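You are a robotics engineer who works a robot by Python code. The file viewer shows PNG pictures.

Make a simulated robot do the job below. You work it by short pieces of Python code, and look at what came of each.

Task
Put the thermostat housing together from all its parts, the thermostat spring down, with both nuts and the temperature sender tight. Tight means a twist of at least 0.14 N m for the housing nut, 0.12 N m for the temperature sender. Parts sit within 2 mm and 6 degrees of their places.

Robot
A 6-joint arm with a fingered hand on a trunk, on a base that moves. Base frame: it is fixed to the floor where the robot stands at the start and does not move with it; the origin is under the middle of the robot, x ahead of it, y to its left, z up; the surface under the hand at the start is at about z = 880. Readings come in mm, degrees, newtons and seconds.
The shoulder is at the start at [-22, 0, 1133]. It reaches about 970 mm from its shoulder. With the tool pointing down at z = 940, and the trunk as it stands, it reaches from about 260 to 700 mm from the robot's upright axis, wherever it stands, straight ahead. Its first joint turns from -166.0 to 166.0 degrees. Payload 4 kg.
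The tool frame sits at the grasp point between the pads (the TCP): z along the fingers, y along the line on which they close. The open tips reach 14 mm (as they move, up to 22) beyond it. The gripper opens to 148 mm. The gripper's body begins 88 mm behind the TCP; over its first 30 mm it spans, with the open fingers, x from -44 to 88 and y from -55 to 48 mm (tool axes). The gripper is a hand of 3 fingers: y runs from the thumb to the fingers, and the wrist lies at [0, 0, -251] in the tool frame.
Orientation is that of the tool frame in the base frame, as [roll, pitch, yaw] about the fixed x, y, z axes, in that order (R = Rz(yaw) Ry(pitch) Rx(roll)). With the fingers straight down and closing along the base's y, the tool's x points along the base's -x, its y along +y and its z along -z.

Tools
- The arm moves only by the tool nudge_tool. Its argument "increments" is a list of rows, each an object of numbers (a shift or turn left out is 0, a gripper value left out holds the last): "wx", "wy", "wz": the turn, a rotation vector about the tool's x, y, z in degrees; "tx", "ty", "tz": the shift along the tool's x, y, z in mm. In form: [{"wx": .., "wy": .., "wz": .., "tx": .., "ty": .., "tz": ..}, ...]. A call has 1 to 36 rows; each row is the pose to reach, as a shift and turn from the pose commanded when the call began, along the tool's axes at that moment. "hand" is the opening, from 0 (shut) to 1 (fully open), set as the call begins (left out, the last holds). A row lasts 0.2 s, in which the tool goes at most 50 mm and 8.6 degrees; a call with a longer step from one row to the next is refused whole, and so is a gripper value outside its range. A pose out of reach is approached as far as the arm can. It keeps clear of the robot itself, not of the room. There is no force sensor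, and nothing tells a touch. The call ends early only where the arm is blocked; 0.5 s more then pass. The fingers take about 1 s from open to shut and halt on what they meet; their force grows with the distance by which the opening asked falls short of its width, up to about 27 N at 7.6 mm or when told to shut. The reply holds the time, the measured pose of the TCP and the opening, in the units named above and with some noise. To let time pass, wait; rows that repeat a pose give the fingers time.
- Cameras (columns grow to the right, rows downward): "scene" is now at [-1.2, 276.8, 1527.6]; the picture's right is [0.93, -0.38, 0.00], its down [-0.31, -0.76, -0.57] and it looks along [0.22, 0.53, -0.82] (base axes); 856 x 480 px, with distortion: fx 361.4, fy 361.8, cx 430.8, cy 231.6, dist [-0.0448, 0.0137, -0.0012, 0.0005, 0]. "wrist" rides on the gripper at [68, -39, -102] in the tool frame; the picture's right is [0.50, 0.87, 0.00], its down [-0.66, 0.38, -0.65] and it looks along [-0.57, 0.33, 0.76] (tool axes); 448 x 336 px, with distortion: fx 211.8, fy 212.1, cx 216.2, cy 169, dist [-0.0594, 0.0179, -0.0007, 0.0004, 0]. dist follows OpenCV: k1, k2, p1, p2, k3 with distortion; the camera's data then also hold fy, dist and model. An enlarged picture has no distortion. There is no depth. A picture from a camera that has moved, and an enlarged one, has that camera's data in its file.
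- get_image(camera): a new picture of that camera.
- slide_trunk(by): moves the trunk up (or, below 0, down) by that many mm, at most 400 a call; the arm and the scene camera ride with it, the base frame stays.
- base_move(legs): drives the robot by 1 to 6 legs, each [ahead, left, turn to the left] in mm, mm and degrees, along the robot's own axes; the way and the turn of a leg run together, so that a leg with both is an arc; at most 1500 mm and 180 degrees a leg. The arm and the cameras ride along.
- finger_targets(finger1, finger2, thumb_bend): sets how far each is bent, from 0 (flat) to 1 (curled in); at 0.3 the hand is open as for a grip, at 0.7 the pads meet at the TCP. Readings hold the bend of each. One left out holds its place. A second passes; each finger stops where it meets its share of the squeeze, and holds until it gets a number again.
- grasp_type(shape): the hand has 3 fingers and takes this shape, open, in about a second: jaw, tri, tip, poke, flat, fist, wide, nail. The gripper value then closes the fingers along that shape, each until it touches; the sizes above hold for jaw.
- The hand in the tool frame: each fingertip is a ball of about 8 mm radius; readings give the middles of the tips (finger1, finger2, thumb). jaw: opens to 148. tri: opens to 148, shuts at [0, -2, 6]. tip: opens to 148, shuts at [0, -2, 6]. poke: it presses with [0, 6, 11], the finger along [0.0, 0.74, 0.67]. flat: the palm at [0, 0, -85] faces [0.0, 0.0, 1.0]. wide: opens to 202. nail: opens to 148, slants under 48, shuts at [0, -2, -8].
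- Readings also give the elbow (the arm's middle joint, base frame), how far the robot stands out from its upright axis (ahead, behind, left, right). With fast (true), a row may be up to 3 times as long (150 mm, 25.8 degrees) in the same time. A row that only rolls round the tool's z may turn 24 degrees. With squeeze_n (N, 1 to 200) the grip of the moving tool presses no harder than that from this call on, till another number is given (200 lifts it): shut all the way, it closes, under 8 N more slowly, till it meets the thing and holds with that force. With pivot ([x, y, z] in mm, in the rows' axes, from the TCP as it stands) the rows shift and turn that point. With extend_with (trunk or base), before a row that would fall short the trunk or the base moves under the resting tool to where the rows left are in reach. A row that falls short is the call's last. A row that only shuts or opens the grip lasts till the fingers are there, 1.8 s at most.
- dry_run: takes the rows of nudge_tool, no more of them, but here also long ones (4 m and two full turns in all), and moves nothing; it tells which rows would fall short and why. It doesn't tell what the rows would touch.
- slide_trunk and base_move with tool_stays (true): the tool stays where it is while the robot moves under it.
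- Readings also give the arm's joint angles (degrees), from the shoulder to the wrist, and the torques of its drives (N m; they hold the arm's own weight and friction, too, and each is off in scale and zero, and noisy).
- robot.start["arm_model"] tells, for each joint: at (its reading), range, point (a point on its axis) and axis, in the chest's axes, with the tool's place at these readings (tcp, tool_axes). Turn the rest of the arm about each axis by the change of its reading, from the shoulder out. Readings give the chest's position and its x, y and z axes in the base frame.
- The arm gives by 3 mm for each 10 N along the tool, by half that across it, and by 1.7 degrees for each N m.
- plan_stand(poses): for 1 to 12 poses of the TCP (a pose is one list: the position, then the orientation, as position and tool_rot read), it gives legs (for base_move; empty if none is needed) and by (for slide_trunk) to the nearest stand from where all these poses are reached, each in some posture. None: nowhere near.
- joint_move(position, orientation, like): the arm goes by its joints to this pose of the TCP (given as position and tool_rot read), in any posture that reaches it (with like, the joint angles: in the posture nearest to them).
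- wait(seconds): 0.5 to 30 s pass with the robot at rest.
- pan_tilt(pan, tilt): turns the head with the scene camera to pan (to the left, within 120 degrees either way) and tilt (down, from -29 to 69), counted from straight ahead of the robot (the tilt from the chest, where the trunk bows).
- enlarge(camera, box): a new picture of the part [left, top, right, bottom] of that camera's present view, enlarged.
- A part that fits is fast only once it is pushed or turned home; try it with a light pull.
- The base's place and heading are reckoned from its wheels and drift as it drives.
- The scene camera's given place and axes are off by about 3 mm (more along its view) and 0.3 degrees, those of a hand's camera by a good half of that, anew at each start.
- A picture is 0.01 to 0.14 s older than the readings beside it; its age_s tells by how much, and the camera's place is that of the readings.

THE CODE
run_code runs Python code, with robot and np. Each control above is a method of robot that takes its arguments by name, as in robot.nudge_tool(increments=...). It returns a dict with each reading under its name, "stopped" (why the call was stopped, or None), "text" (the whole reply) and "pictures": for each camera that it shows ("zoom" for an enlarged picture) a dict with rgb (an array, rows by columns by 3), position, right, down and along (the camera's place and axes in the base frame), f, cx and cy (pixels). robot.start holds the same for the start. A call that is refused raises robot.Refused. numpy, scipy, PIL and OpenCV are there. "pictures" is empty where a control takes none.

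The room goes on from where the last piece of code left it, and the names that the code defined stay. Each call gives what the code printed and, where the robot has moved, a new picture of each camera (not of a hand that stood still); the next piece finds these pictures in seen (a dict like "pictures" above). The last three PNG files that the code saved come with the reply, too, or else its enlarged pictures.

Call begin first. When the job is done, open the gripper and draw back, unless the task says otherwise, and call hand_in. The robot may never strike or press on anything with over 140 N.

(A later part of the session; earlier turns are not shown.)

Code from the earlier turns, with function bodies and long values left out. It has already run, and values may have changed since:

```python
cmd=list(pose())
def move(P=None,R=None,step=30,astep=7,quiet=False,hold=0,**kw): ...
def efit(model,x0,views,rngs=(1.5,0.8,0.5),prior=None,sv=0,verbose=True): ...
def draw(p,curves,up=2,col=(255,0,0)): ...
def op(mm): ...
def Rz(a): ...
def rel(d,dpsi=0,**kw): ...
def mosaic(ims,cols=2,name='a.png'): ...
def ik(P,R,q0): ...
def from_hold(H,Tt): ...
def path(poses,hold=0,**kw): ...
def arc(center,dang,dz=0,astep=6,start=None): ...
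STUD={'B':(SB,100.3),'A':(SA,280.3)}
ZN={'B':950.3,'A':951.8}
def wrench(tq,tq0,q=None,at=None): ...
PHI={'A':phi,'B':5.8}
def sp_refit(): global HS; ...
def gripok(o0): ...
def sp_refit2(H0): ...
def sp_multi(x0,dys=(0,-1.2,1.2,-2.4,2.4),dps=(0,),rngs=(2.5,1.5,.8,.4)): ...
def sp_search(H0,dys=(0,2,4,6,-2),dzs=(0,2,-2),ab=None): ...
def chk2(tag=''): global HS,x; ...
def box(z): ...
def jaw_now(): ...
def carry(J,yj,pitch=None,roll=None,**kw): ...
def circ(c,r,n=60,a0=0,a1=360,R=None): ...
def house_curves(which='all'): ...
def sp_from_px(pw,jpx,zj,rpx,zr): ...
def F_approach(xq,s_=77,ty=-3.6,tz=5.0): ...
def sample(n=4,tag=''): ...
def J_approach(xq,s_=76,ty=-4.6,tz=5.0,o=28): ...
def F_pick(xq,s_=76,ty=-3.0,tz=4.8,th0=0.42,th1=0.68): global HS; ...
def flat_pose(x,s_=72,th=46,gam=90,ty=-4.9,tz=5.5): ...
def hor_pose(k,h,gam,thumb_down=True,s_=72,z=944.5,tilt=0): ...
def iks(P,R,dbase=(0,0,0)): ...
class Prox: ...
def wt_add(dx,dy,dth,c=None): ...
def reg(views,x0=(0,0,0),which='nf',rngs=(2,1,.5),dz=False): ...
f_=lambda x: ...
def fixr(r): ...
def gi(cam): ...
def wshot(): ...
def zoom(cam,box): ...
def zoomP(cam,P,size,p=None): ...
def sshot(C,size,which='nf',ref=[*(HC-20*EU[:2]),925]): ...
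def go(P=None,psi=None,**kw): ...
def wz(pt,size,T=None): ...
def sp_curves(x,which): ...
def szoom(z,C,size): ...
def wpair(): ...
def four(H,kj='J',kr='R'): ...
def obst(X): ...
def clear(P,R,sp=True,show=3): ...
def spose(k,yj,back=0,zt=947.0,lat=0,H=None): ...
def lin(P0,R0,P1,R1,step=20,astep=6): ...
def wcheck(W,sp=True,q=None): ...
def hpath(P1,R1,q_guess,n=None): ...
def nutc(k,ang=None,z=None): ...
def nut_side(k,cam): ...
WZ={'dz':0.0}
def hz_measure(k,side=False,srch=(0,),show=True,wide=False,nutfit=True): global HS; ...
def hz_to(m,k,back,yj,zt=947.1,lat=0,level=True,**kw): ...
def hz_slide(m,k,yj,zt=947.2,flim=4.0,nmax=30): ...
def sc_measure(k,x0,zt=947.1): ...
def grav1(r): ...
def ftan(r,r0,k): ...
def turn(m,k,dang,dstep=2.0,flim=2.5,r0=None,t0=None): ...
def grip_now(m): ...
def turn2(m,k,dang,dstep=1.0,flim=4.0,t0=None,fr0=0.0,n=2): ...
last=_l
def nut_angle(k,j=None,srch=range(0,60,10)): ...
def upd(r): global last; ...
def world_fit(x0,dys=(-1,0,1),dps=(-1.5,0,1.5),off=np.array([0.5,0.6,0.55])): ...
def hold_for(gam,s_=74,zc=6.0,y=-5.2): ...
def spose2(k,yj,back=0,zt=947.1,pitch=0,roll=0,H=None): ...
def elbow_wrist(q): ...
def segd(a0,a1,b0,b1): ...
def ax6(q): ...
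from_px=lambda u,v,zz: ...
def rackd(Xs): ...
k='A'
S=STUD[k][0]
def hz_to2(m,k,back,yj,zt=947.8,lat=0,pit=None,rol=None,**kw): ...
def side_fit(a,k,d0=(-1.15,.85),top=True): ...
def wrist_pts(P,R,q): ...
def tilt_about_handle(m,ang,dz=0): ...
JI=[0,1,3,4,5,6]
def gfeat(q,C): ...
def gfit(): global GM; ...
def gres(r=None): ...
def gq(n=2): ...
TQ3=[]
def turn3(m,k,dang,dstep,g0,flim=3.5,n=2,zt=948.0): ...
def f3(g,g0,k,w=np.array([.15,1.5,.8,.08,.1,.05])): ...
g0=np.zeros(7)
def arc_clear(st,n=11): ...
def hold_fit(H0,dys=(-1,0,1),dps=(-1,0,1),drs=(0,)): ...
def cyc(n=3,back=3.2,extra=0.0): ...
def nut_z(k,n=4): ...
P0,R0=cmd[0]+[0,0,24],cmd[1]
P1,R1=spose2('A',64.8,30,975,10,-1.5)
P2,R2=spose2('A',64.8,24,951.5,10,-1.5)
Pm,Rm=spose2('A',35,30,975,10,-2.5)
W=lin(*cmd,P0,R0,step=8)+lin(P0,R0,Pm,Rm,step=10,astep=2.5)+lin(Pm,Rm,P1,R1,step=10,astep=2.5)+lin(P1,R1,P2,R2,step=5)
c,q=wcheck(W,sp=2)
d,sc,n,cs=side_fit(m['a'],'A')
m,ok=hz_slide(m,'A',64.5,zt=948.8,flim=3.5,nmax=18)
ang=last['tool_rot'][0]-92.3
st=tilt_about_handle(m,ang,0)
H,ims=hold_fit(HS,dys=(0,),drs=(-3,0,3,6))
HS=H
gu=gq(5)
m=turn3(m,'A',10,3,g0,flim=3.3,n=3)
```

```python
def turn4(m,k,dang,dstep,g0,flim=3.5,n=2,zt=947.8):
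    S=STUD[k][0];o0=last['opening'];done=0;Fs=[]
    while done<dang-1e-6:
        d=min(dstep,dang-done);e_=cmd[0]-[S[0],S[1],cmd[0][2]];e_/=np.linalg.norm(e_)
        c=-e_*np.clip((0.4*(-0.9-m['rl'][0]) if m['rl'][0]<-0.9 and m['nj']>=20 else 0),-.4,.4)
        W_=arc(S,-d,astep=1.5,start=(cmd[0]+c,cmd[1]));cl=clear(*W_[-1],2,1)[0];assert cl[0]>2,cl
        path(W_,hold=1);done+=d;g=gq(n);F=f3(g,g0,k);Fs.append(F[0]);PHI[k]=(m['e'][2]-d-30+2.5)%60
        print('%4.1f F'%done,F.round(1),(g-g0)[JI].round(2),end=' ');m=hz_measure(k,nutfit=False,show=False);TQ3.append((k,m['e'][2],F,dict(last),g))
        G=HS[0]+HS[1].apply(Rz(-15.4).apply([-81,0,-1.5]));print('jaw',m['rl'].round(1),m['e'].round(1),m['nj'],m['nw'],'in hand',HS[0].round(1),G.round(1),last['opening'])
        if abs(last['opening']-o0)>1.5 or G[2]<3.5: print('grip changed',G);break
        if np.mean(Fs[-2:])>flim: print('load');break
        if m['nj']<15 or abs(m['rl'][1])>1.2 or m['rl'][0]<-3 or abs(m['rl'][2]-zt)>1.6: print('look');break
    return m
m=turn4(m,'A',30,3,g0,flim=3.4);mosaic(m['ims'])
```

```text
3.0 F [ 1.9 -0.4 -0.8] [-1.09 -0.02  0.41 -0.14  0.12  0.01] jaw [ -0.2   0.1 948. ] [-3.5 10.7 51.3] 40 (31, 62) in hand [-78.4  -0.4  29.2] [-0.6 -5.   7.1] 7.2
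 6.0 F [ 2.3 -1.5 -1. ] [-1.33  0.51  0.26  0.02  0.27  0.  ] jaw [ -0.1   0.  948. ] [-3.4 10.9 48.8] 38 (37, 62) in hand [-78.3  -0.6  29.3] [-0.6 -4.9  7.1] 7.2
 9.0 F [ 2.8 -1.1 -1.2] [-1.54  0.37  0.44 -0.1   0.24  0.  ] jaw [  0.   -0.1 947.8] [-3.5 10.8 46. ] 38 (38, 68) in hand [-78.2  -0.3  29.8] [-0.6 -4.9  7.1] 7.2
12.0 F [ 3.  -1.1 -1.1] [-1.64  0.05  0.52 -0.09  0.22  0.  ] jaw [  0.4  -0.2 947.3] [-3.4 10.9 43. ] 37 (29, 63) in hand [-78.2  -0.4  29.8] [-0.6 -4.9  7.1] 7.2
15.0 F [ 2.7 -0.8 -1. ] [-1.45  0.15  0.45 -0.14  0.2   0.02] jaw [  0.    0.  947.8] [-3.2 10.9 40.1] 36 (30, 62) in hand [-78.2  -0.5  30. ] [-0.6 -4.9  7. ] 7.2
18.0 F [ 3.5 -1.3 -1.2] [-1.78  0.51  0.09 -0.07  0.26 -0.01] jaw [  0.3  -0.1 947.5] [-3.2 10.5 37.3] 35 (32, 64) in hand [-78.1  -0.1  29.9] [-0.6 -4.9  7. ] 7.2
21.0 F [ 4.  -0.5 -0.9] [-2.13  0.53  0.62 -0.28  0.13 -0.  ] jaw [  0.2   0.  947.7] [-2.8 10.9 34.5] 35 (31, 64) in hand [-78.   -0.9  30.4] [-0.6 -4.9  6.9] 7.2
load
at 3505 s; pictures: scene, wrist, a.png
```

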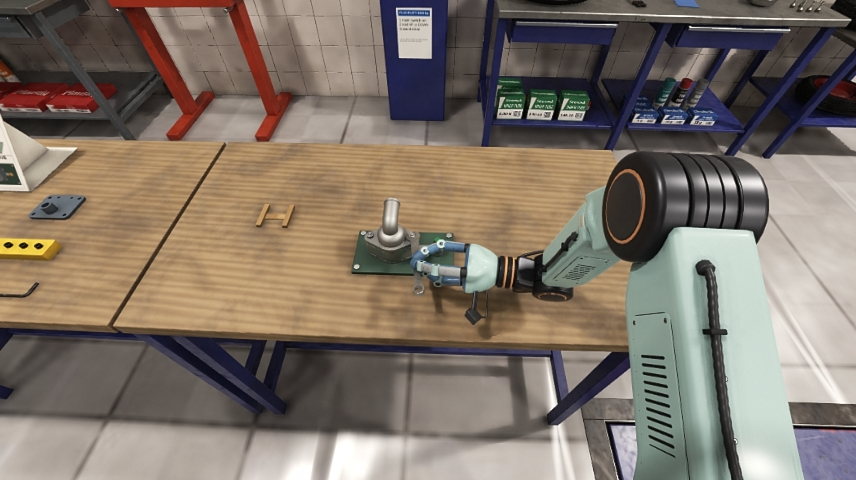

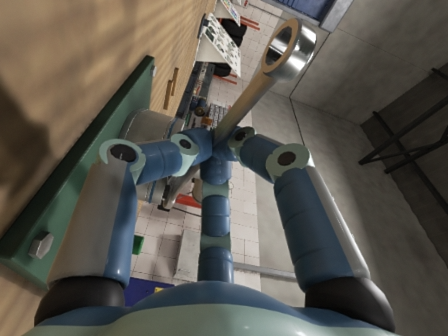

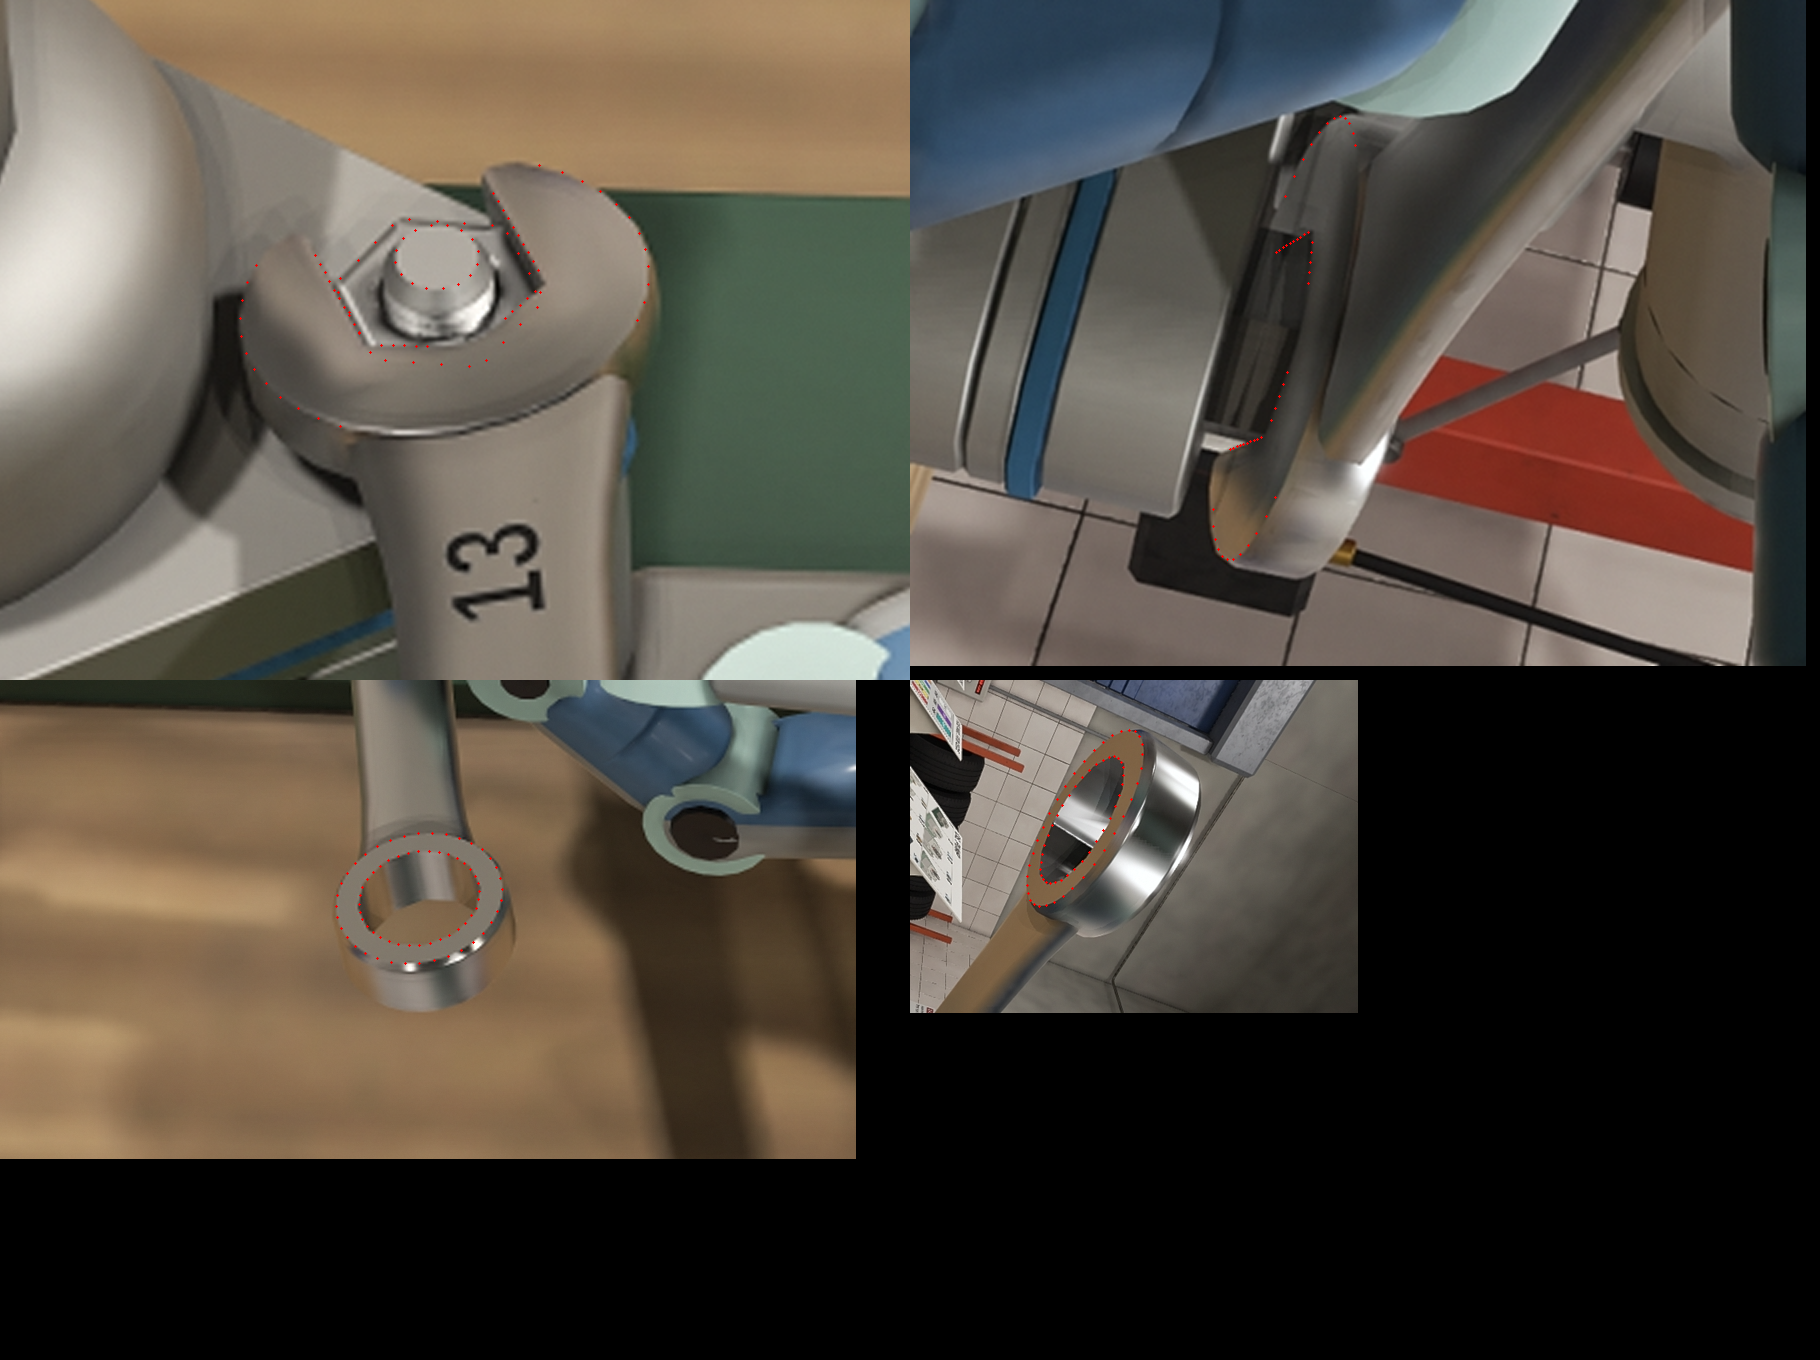

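```python
gl=gq(3)
path(arc(S,3.8,astep=1.3),hold=2);gu=gq(3);print('loaded',f3(gl,g0,k).round(2),'unloaded',f3(gu,g0,k).round(2));m=hz_measure('A',nutfit=False)
st=tilt_about_handle(m,2.5,0.8);print(clear(*st,2));assert clear(*st,2)[0][0]>5
move(*st,astep=1,step=1,hold=3,quiet=True);H,ims=hold_fit(HS,dys=(-1,0,1),dps=(0,),drs=(-3,0,3));HS=H
m=hz_measure('A',nutfit=False);yj=37.0;gb=gq(2);print(f3(gb,g0,k).round(1))
for d,lat in ((1.5,0),(2,0),(2,0),(2,0),(3,0),(3,0),(3,0),(4,0),(5,0)):
    rel(Rz(yj).apply([-d,lat,0.1]),quiet=True,hold=2,step=1.5);F=wrench(gq(1),gb);print(d,F.round(1),last['opening'])
    if np.linalg.norm(F[:2])>4: break
aA,imA=nut_angle('A');PHI['A']=aA
H,ims=hold_fit(HS,dys=(-1,0,1),drs=(-2,0,2));HS=H
m=hz_measure('A',wide=True);mosaic(m['ims'])
```

```text
loaded [ 3.24 -0.16 -1.04] unloaded [ 0.1  -0.2  -0.12]
jaw [  0.82  -0.19 947.19] rpy [-1.8 10.7 36.9] | nut 6.8 | sc 11 30 70 (16, 20) off [ 0.3 -0.8 -1.5] | tool jaw [-77.9  -0.6  30. ] grip [-9.1 -4.4  9. ] 7.2
[(15.4, 'sp35', 'house'), (19.9, 'wrist', 'rack'), (25.0, 'sp35', 'dome')]
(29, 66) rpy [-3.8 10.9 37. ] s 81.6 [ 0.  -5.1  7. ] gamma 74.5 jaw [-78.4  -0.8  29. ] up [0.08 0.98 0.16] 7.2
jaw [ -0.27   0.22 948.35] rpy [-3.8 10.8 37.1] | nut 6.8 | sc 12 33 72 (28, 65) off [-1.2 -0.6  0. ] | tool jaw [-78.4  -0.8  29.1] grip [-9.2 -4.7  9.5] 7.2
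[-0.2 -0.9 -0.3]
1.5 [-3.3 -0.8  0.6] 7.2
2 [-3.2 -0.8  0.4] 7.2
2 [-3.7 -0.9  0.5] 7.2
2 [-1.5 -0.5  0.3] 7.2
3 [-1.8 -0.9  0.4] 7.2
3 [-1.   0.   0.2] 7.2
3 [-1.   0.2  0.4] 7.2
4 [-1.   0.2  0.3] 7.2
5 [-1.   0.5  0.2] 7.2
nut A [(np.float64(27.7), np.float64(7.7)), (np.float64(27.7), np.float64(6.4)), (np.float64(27.6), np.float64(7.7)), (np.float64(26.7), np.float64(7.2)), (np.float64(26.7), np.float64(7.2))]
(39, 64) rpy [-5.5 11.2 36.3] s 81.7 [ 0.  -5.2  6.9] gamma 75.1 jaw [-78.8  -0.6  28.2] up [0.09 0.98 0.18] 7.2
jaw [-26.14  -1.51 949.76] rpy [-5.7 11.3 36.2] | nut 7.1 | sc 29 50 69 (34, 66) off [-0.9 -0.9  0. ] | tool jaw [-78.9  -0.5  28.3] grip [-9.5 -4.7  9.6] 7.2
at 3518 s; pictures: scene, wrist, a.png
```

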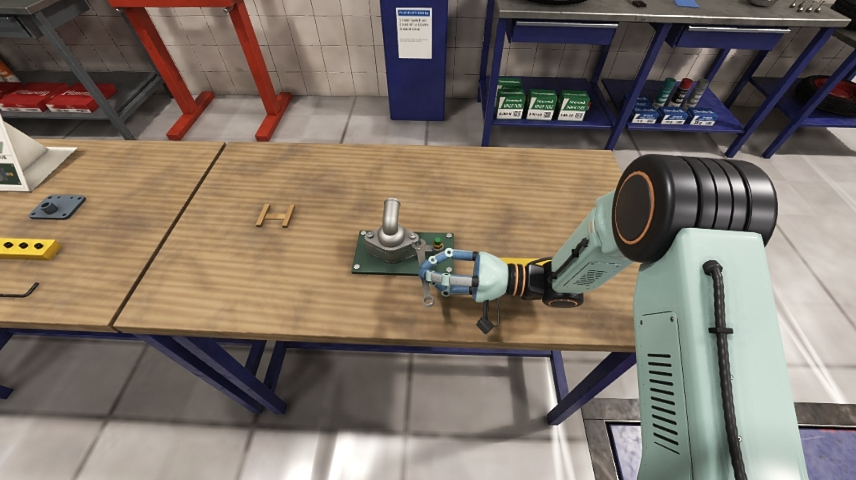

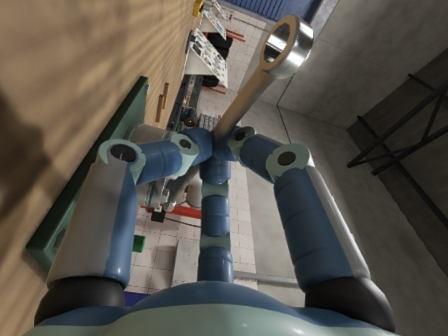

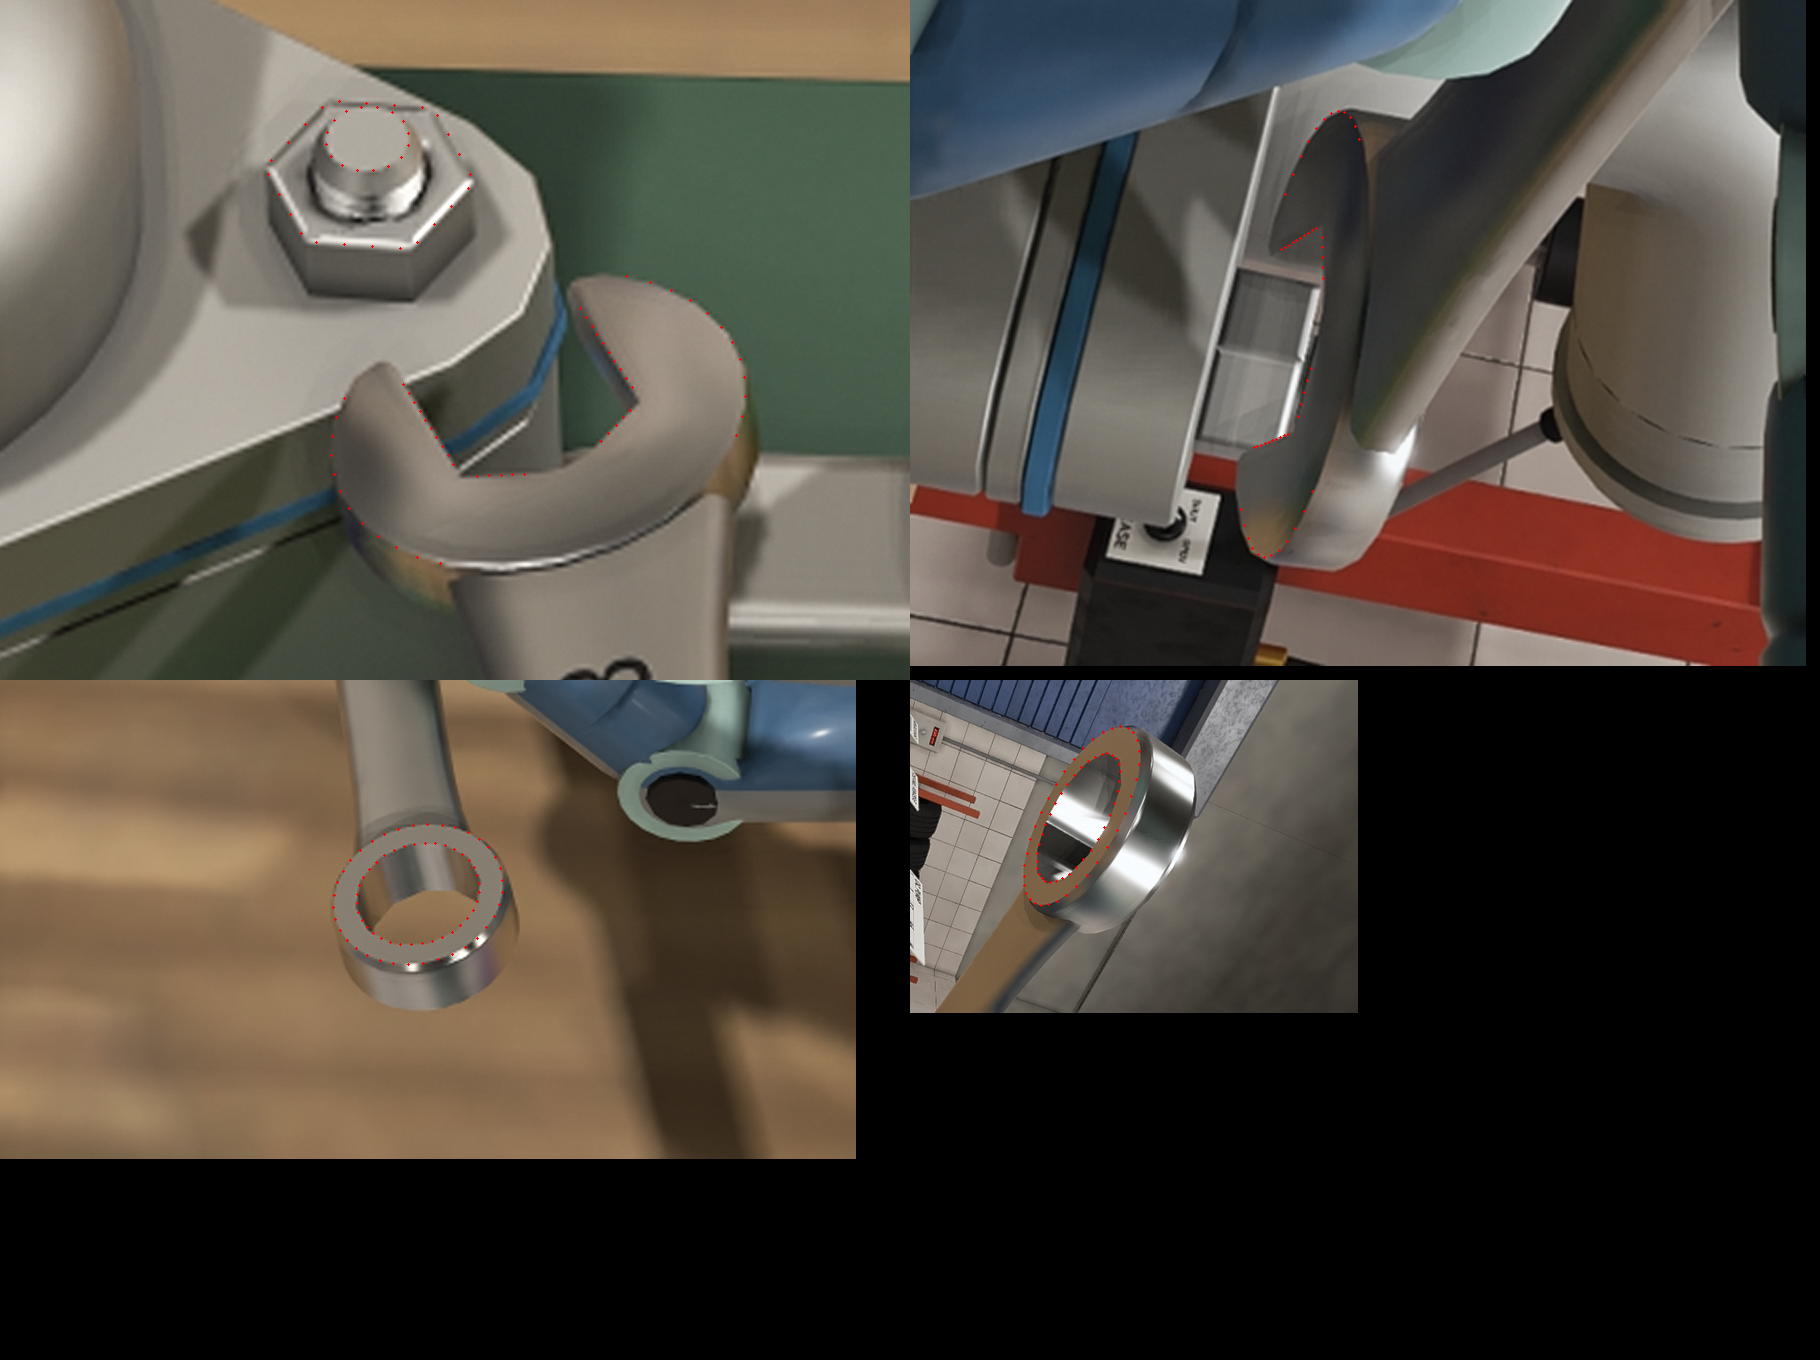

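```python
PHI['A']=7.2;aB,imB=nut_angle('B');nut_z('A',2);nut_z('B',2)
k='B';S=STUD[k][0];ZN['B']=946.5
P0,R0=cmd[0]+Rz(37).apply([-10,0,0])+[0,0,22],cmd[1]
Pm,Rm=spose2('A',22,62,972,9,-3)
P1,R1=spose2('B',18.7,50,972,9,-2);P2,R2=spose2('B',18.7,25,951.5,9,-1.5)
W=lin(*cmd,P0,R0,step=8)+lin(P0,R0,Pm,Rm,step=10,astep=2.5)+lin(Pm,Rm,P1,R1,step=10,astep=2.5)+lin(P1,R1,P2,R2,step=5);c,q=wcheck(W,sp=2);wcheck(W[2:-4])
for h in (183.3,178,170,160):
    Pq,Rq=spose2('B',h-164.6,0,947.8,9,-1.5);q,_=ik(Pq,Rq,q);print(h,clear(Pq,Rq,2),q.round(),round(min(rackd(x_) for x_ in wrist_pts(Pq,Rq,q))))
```

```text
nut B [(np.float64(27.5), np.float64(47.8)), (np.float64(27.5), np.float64(48.5)), (np.float64(26.5), np.float64(49.2)), (np.float64(26.5), np.float64(49.2)), (np.float64(26.5), np.float64(48.7))]
A [[7.14, 946.65], [7.17, 946.65]]
B [[48.37, 946.59], [48.81, 946.59]]
worst (15.4, 'wrist', 'bench', [257.0, 549.0, 966.0]) q min [-27.  48.   0. 107. -89. -93.   9.] max [ -7.  54.   0. 127. -50. -89.  27.] min TCP x 233.0
worst (10.5, 'sp0', 'dome', [236.0, 504.0, 986.0]) q min [-27.  48.   0. 109. -89. -93.   9.] max [ -7.  51.   0. 127. -50. -89.  27.] min TCP x 233.0
183.3 [(11.5, 'wrist', 'bench'), (15.2, 'sp35', 'house'), (21.1, 'thb', 'bench')] [-26.  55.   0. 112. -51. -88.  15.] 25
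178 [(11.5, 'wrist', 'bench'), (15.2, 'sp35', 'house'), (21.1, 'thb', 'bench')] [-29.  55.   0. 115. -43. -89.  12.] 26
170 [(15.2, 'sp35', 'house'), (17.7, 'wrist', 'bench'), (21.1, 'thb', 'bench')] [-34.  55.   0. 117. -30. -91.  10.] 24
160 [(15.2, 'sp35', 'house'), (21.1, 'thb', 'bench'), (22.0, 'thk', 'bench')] [-41.  55.   0. 118. -13. -92.   8.] 33
at 3518 s; pictures: 7995_zoom.png, 7997_zoom.png, 7998_zoom.png
```

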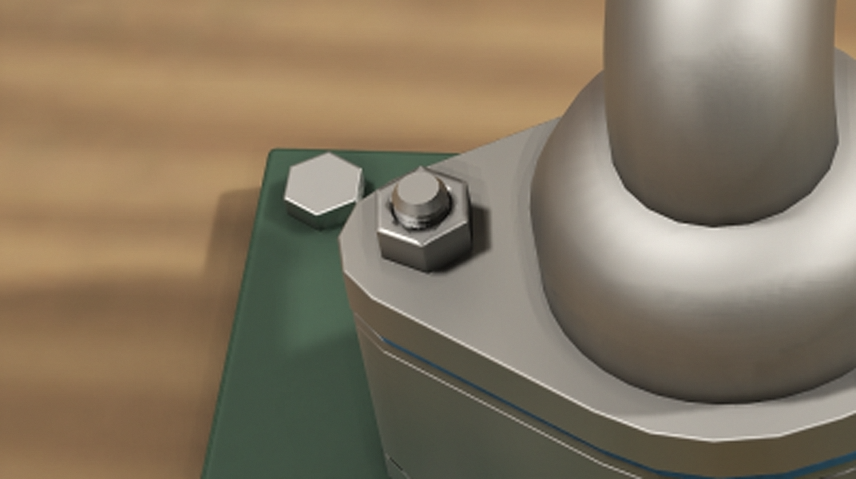

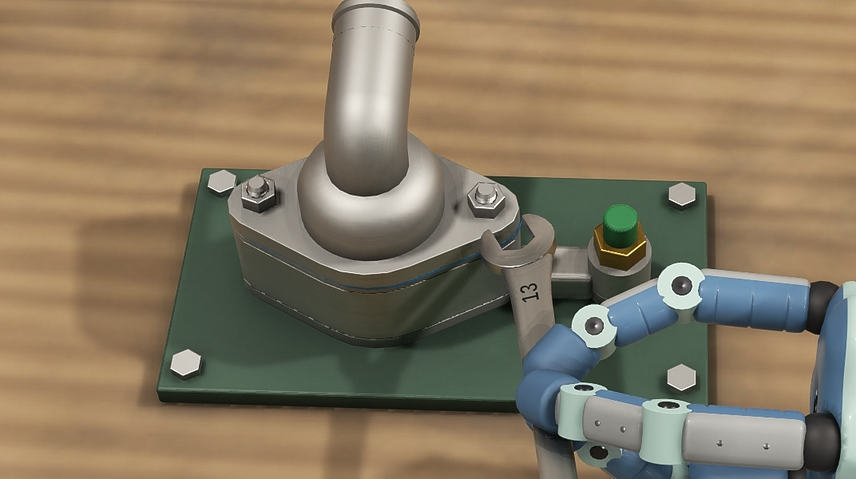

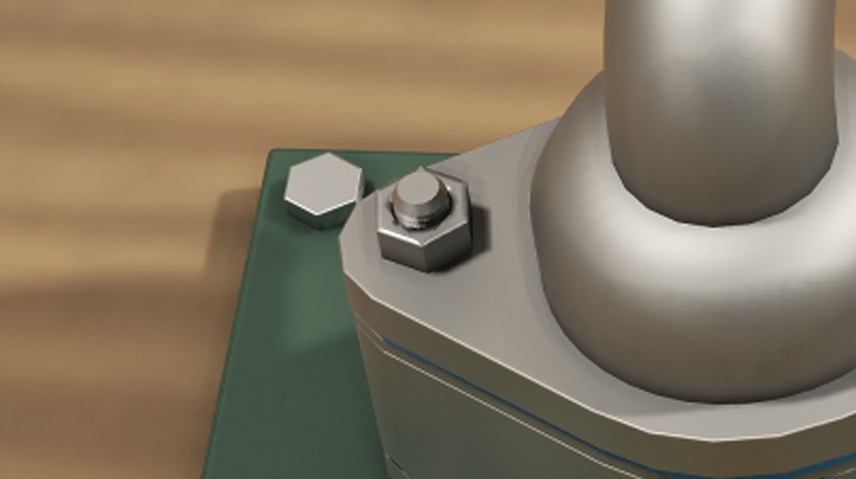

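```python
PHI['B']=48.6;ZN['B']=946.6
for i in range(0,len(W),5): path(W[i:i+5],hold=2)
H,ims=hold_fit(HS,drs=(-2,0,2));HS=H
m=hz_measure('B',wide=True);d,sc,n,cs=side_fit(m['a'],'B',d0=(-WZ['off'][:2]@nut_side('B',m['a']['position'])[1][:2],.5));print(d,sc,'scene lateral',-WZ['off'][:2]@n[:2]);m['ims'][1]=draw(m['a'],cs+sp_curves(from_hold(HS,m['a']['T']),'J'));mosaic(m['ims'])
```

```text
(38, 60) rpy [-1.8  8.8 18.4] s 81.8 [ 0.  -5.1  7.1] gamma 75.3 jaw [-78.9  -0.4  28.1] up [0.09 0.98 0.19] 7.2
jaw [-26.66  -0.3  951.74] rpy [-1.8  8.8 18.6] | nut 48.4 | sc 27 39 68 (38, 59) off [-2.4  0.9  0.2] | tool jaw [-78.9  -0.4  28.1] grip [-9.4 -4.7  9.5] 7.2
[-1.95  0.35] 23 scene lateral -1.8711065973146659
at 3528 s; pictures: scene, wrist, a.png
```

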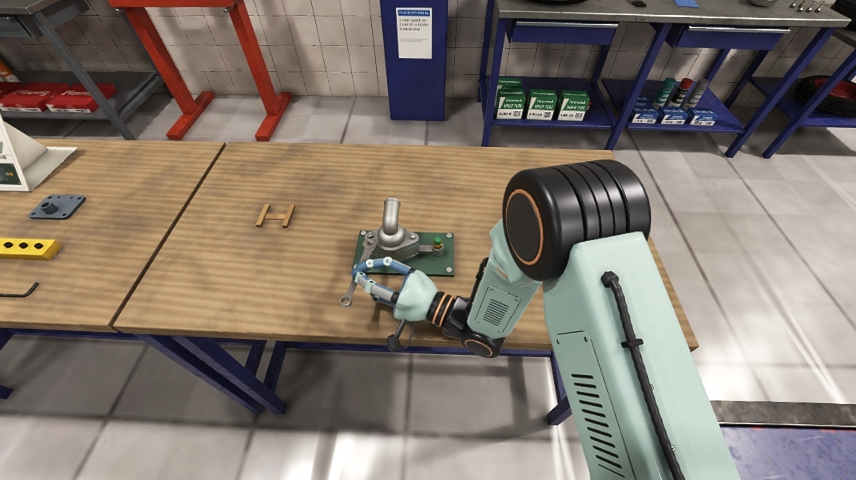

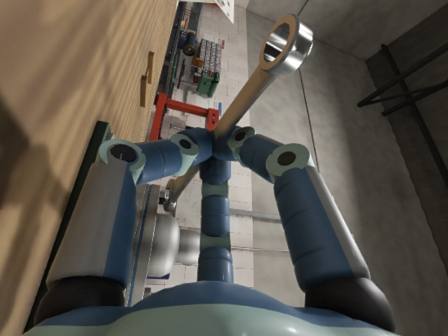

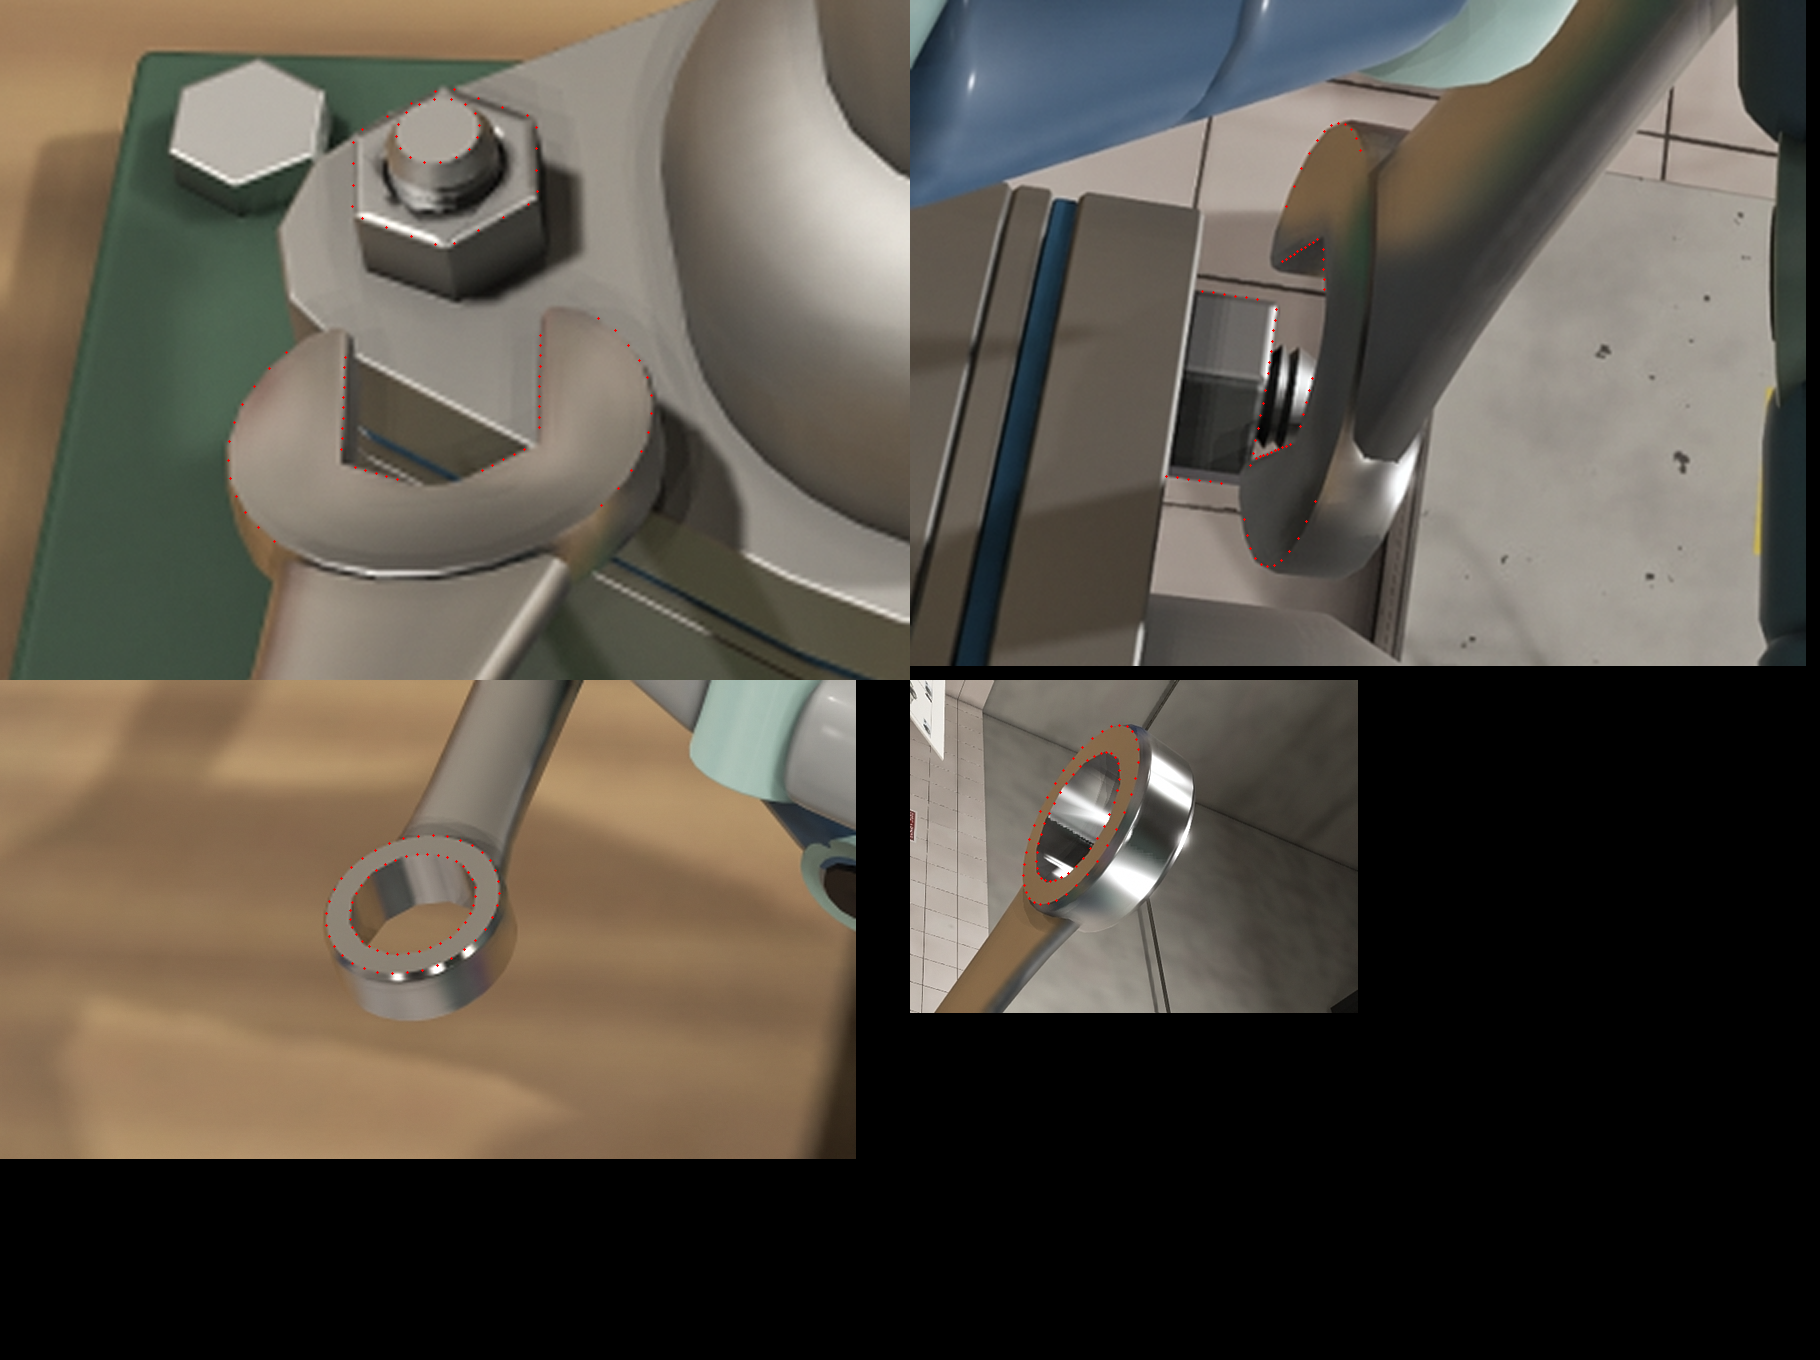

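```python
WZ['dz']=0.4
hz_to2(m,'B',18,18.5,948.6,pit=8.5,rol=-0.8)
m=hz_measure('B')
m,ok=hz_slide(m,'B',18.5,zt=948.1,flim=3.5,nmax=18);print(ok,last['position'],last['tool_rot']);mosaic(m['ims'])
```

```text
jaw [-18.89  -0.9  948.73] rpy [-1.   8.7 18.4] | nut 48.7 | sc 25 39 68 (41, 63) off [-2.2 -0.8  0. ] | tool jaw [-78.9  -0.5  28.2] grip [-9.5 -4.7  9.6] 7.2
F [0.3 0.3 0. ] jaw [-16.03  -0.18 947.88] rpy [-1.   8.8 18.4] | nut 49.0 | sc 26 42 68 (42, 62) off [-1.2  0.2  0.1] | tool jaw [-78.9  -0.4  28.1] grip [-9.5 -4.7  9.6] 7.2
F [ 0.2  0.4 -0. ] jaw [-13.63   0.6  947.18] rpy [-2.1  9.2 18.8] | nut 48.8 | sc 26 45 67 (44, 59) off [-1.5 -0.4  0.1] | tool jaw [-78.7  -0.9  28.9] grip [-9.4 -4.9  9.8] 7.2
F [0.6 0.4 0.1] jaw [-13.77   0.61 947.34] rpy [-2.2  9.2 18.9] | nut 48.5 | sc 28 46 68 (46, 61) off [-1.7 -0.4  0.2] | tool jaw [-78.7  -0.9  28.9] grip [-9.4 -4.9  9.9] 7.2
F [0.6 0.7 0.1] jaw [-13.85   0.6  947.4 ] rpy [-2.2  9.3 18.9] | nut 48.5 | sc 27 46 67 (46, 59) off [-1.9 -0.3  0.2] | tool jaw [-78.7  -0.9  28.9] grip [-9.4 -4.9  9.9] 7.2
F [0.8 1.  0.1] jaw [-14.32   0.24 948.51] rpy [-2.8  9.6 19.2] | nut 48.9 | sc 26 44 69 (48, 61) off [-2.2 -0.5  0.2] | tool jaw [-78.5  -1.3  29.6] grip [-9.3 -5.  10.1] 7.0
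F [0.3 0.4 0.1] jaw [-13.26   0.18 947.95] rpy [-2.9  9.8 19. ] | nut 49.0 | sc 27 43 67 (46, 59) off [-1.9  0.   0.2] | tool jaw [-78.6  -1.7  29.6] grip [-9.3 -5.1 10.4] 6.8
F [ 0.9  0.3 -0.1] jaw [-11.94   0.27 947.23] rpy [-2.6  9.8 19. ] | nut 48.6 | sc 25 45 69 (45, 60) off [-1.6 -0.   0.1] | tool jaw [-78.6  -1.7  29.5] grip [-9.2 -5.2 10.4] 6.8
F [ 0.7 -0.1 -0.1] jaw [-11.5    0.2  947.85] rpy [-2.6  9.8 19.1] | nut 48.4 | sc 26 43 67 (45, 61) off [-2.  -0.7  0. ] | tool jaw [-78.5  -1.7  29.7] grip [-9.2 -5.1 10.5] 6.8
F [ 0.8  0.3 -0. ] jaw [-10.13   0.28 947.3 ] rpy [-2.5 10.3 19.2] | nut 48.4 | sc 27 45 68 (41, 60) off [-1.1 -0.5  0. ] | tool jaw [-78.5  -2.5  29.7] grip [-9.2 -5.2 10.4] 7.0
F [0.9 0.2 0. ] jaw [ -9.51   0.22 947.78] rpy [-2.4 10.2 19.3] | nut 48.5 | sc 25 41 67 (40, 60) off [-2.  -0.8  0.1] | tool jaw [-78.5  -2.4  29.8] grip [-9.2 -5.2 10.4] 7.0
F [1.  0.4 0.1] jaw [ -7.77   0.15 948.05] rpy [-2.2 10.1 19.4] | nut 50.0 | sc 25 42 66 (39, 61) off [-2.4 -0.8  0.1] | tool jaw [-78.4  -2.3  30. ] grip [-9.2 -5.2 10.4] 7.0
F [1.4 0.7 0.1] jaw [ -5.74   0.15 947.96] rpy [-2.5 10.1 19.6] | nut 48.6 | sc 13 40 68 (41, 61) off [-1.6 -0.3  0.2] | tool jaw [-78.4  -2.1  30.2] grip [-9.2 -5.2 10.5] 7.0
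F [0.6 0.8 0.3] jaw [ -3.66   0.15 948.06] rpy [-2.6 10.4 18.9] | nut 48.6 | sc 14 45 66 (40, 61) off [-1.9  0.3  0.1] | tool jaw [-78.8  -2.7  29.7] grip [-9.3 -5.4 10.8] 6.2
F [ 2.   0.4 -0.2] jaw [ -1.56   0.2  947.69] rpy [-2.6 10.5 19. ] | nut 48.6 | sc 13 41 64 (34, 59) off [-2.  -0.5  0.1] | tool jaw [-78.5  -2.9  29.8] grip [-9.1 -5.5 10.9] 5.6
Traceback (most recent call last):
  File "code395", line 4, in <module>
    m,ok=hz_slide(m,'B',18.5,zt=948.1,flim=3.5,nmax=18);print(ok,last['position'],last['tool_rot']);mosaic(m['ims'])
         ~~~~~~~~^^^^^^^^^^^^^^^^^^^^^^^^^^^^^^^^^^^^^^
  File "code331", line 11, in hz_slide
    assert abs(last['opening']-o0)<1.5,'grip changed'
           ^^^^^^^^^^^^^^^^^^^^^^^^^^^
AssertionError: grip changed
at 3540 s; pictures: scene, wrist, 8135_zoom.png, 8136_zoom.png, 8137_zoom.png
```

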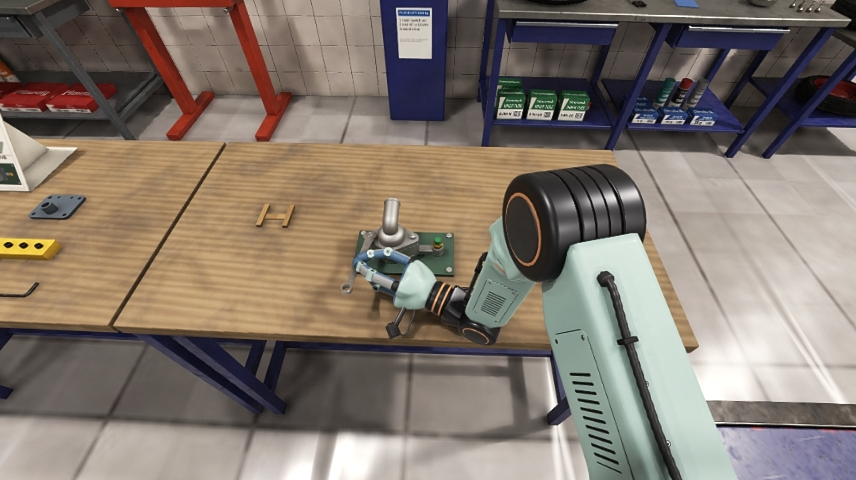

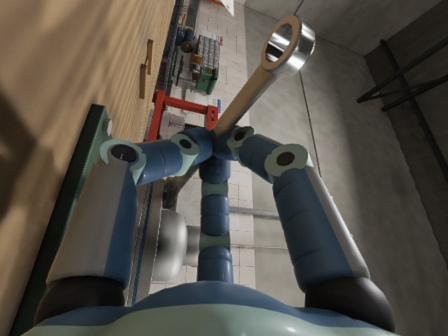

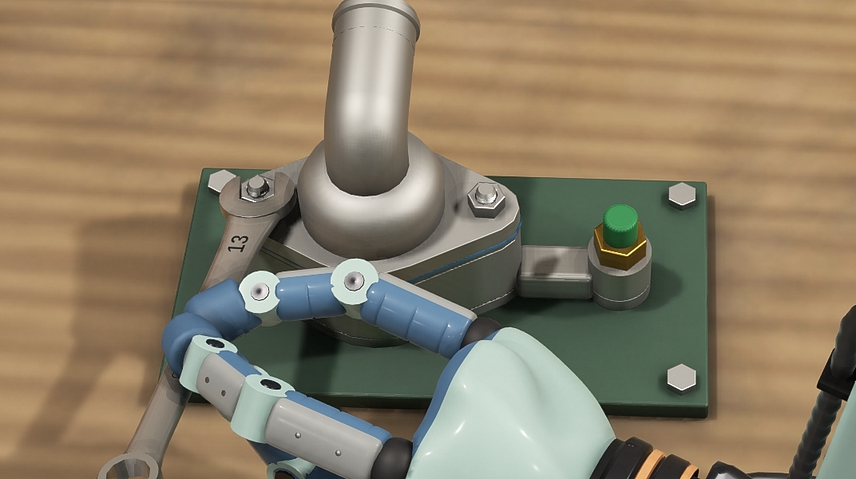

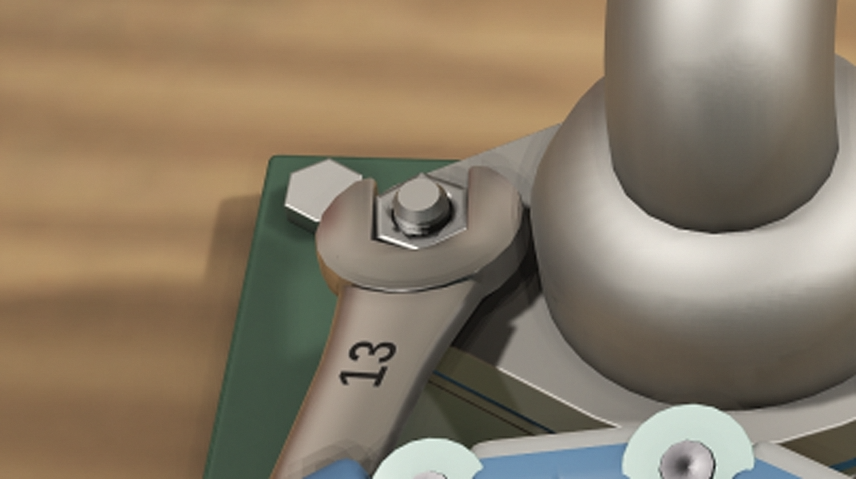

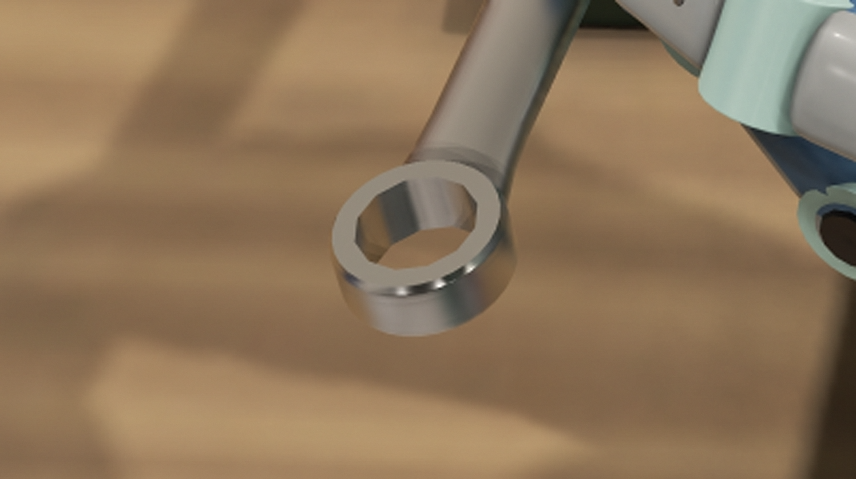

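```python
print(last['fingertips'],last['tool_rot'],last['position'])
zt_=cmd[1].apply([0,0,1]);zt_[2]=0
rel(2.0*zt_+[0,0,1.0],hold=2,quiet=True,hand=op(14))
print(last['fingertips'],last['opening'])
H,ims=hold_fit(HS,dys=(-2,0,2),dps=(-4,-2,0,2),drs=(-4,0));j=sshot([320,570,950],160);mosaic(ims+[j['rgb']])
```

```text
[[4.5, -1.1, 4.6], [-3.3, 1.2, 2.8], [0.1, -8.6, 3.0]] [84.3, -12.2, 168.2] [281.81, 555.31, 965.2]
[[7.5, 1.8, 4.0], [-5.7, 3.3, 3.7], [-0.7, -12.8, 2.8]] 12.0
(32, 64) rpy [-1.2  9.8 17.9] s 81.5 [ 0.  -6.9  8. ] gamma 76.0 jaw [-78.9  -3.6  28.1] up [0.07 0.98 0.2 ] 12.0
at 3541 s; pictures: scene, wrist, a.png
```

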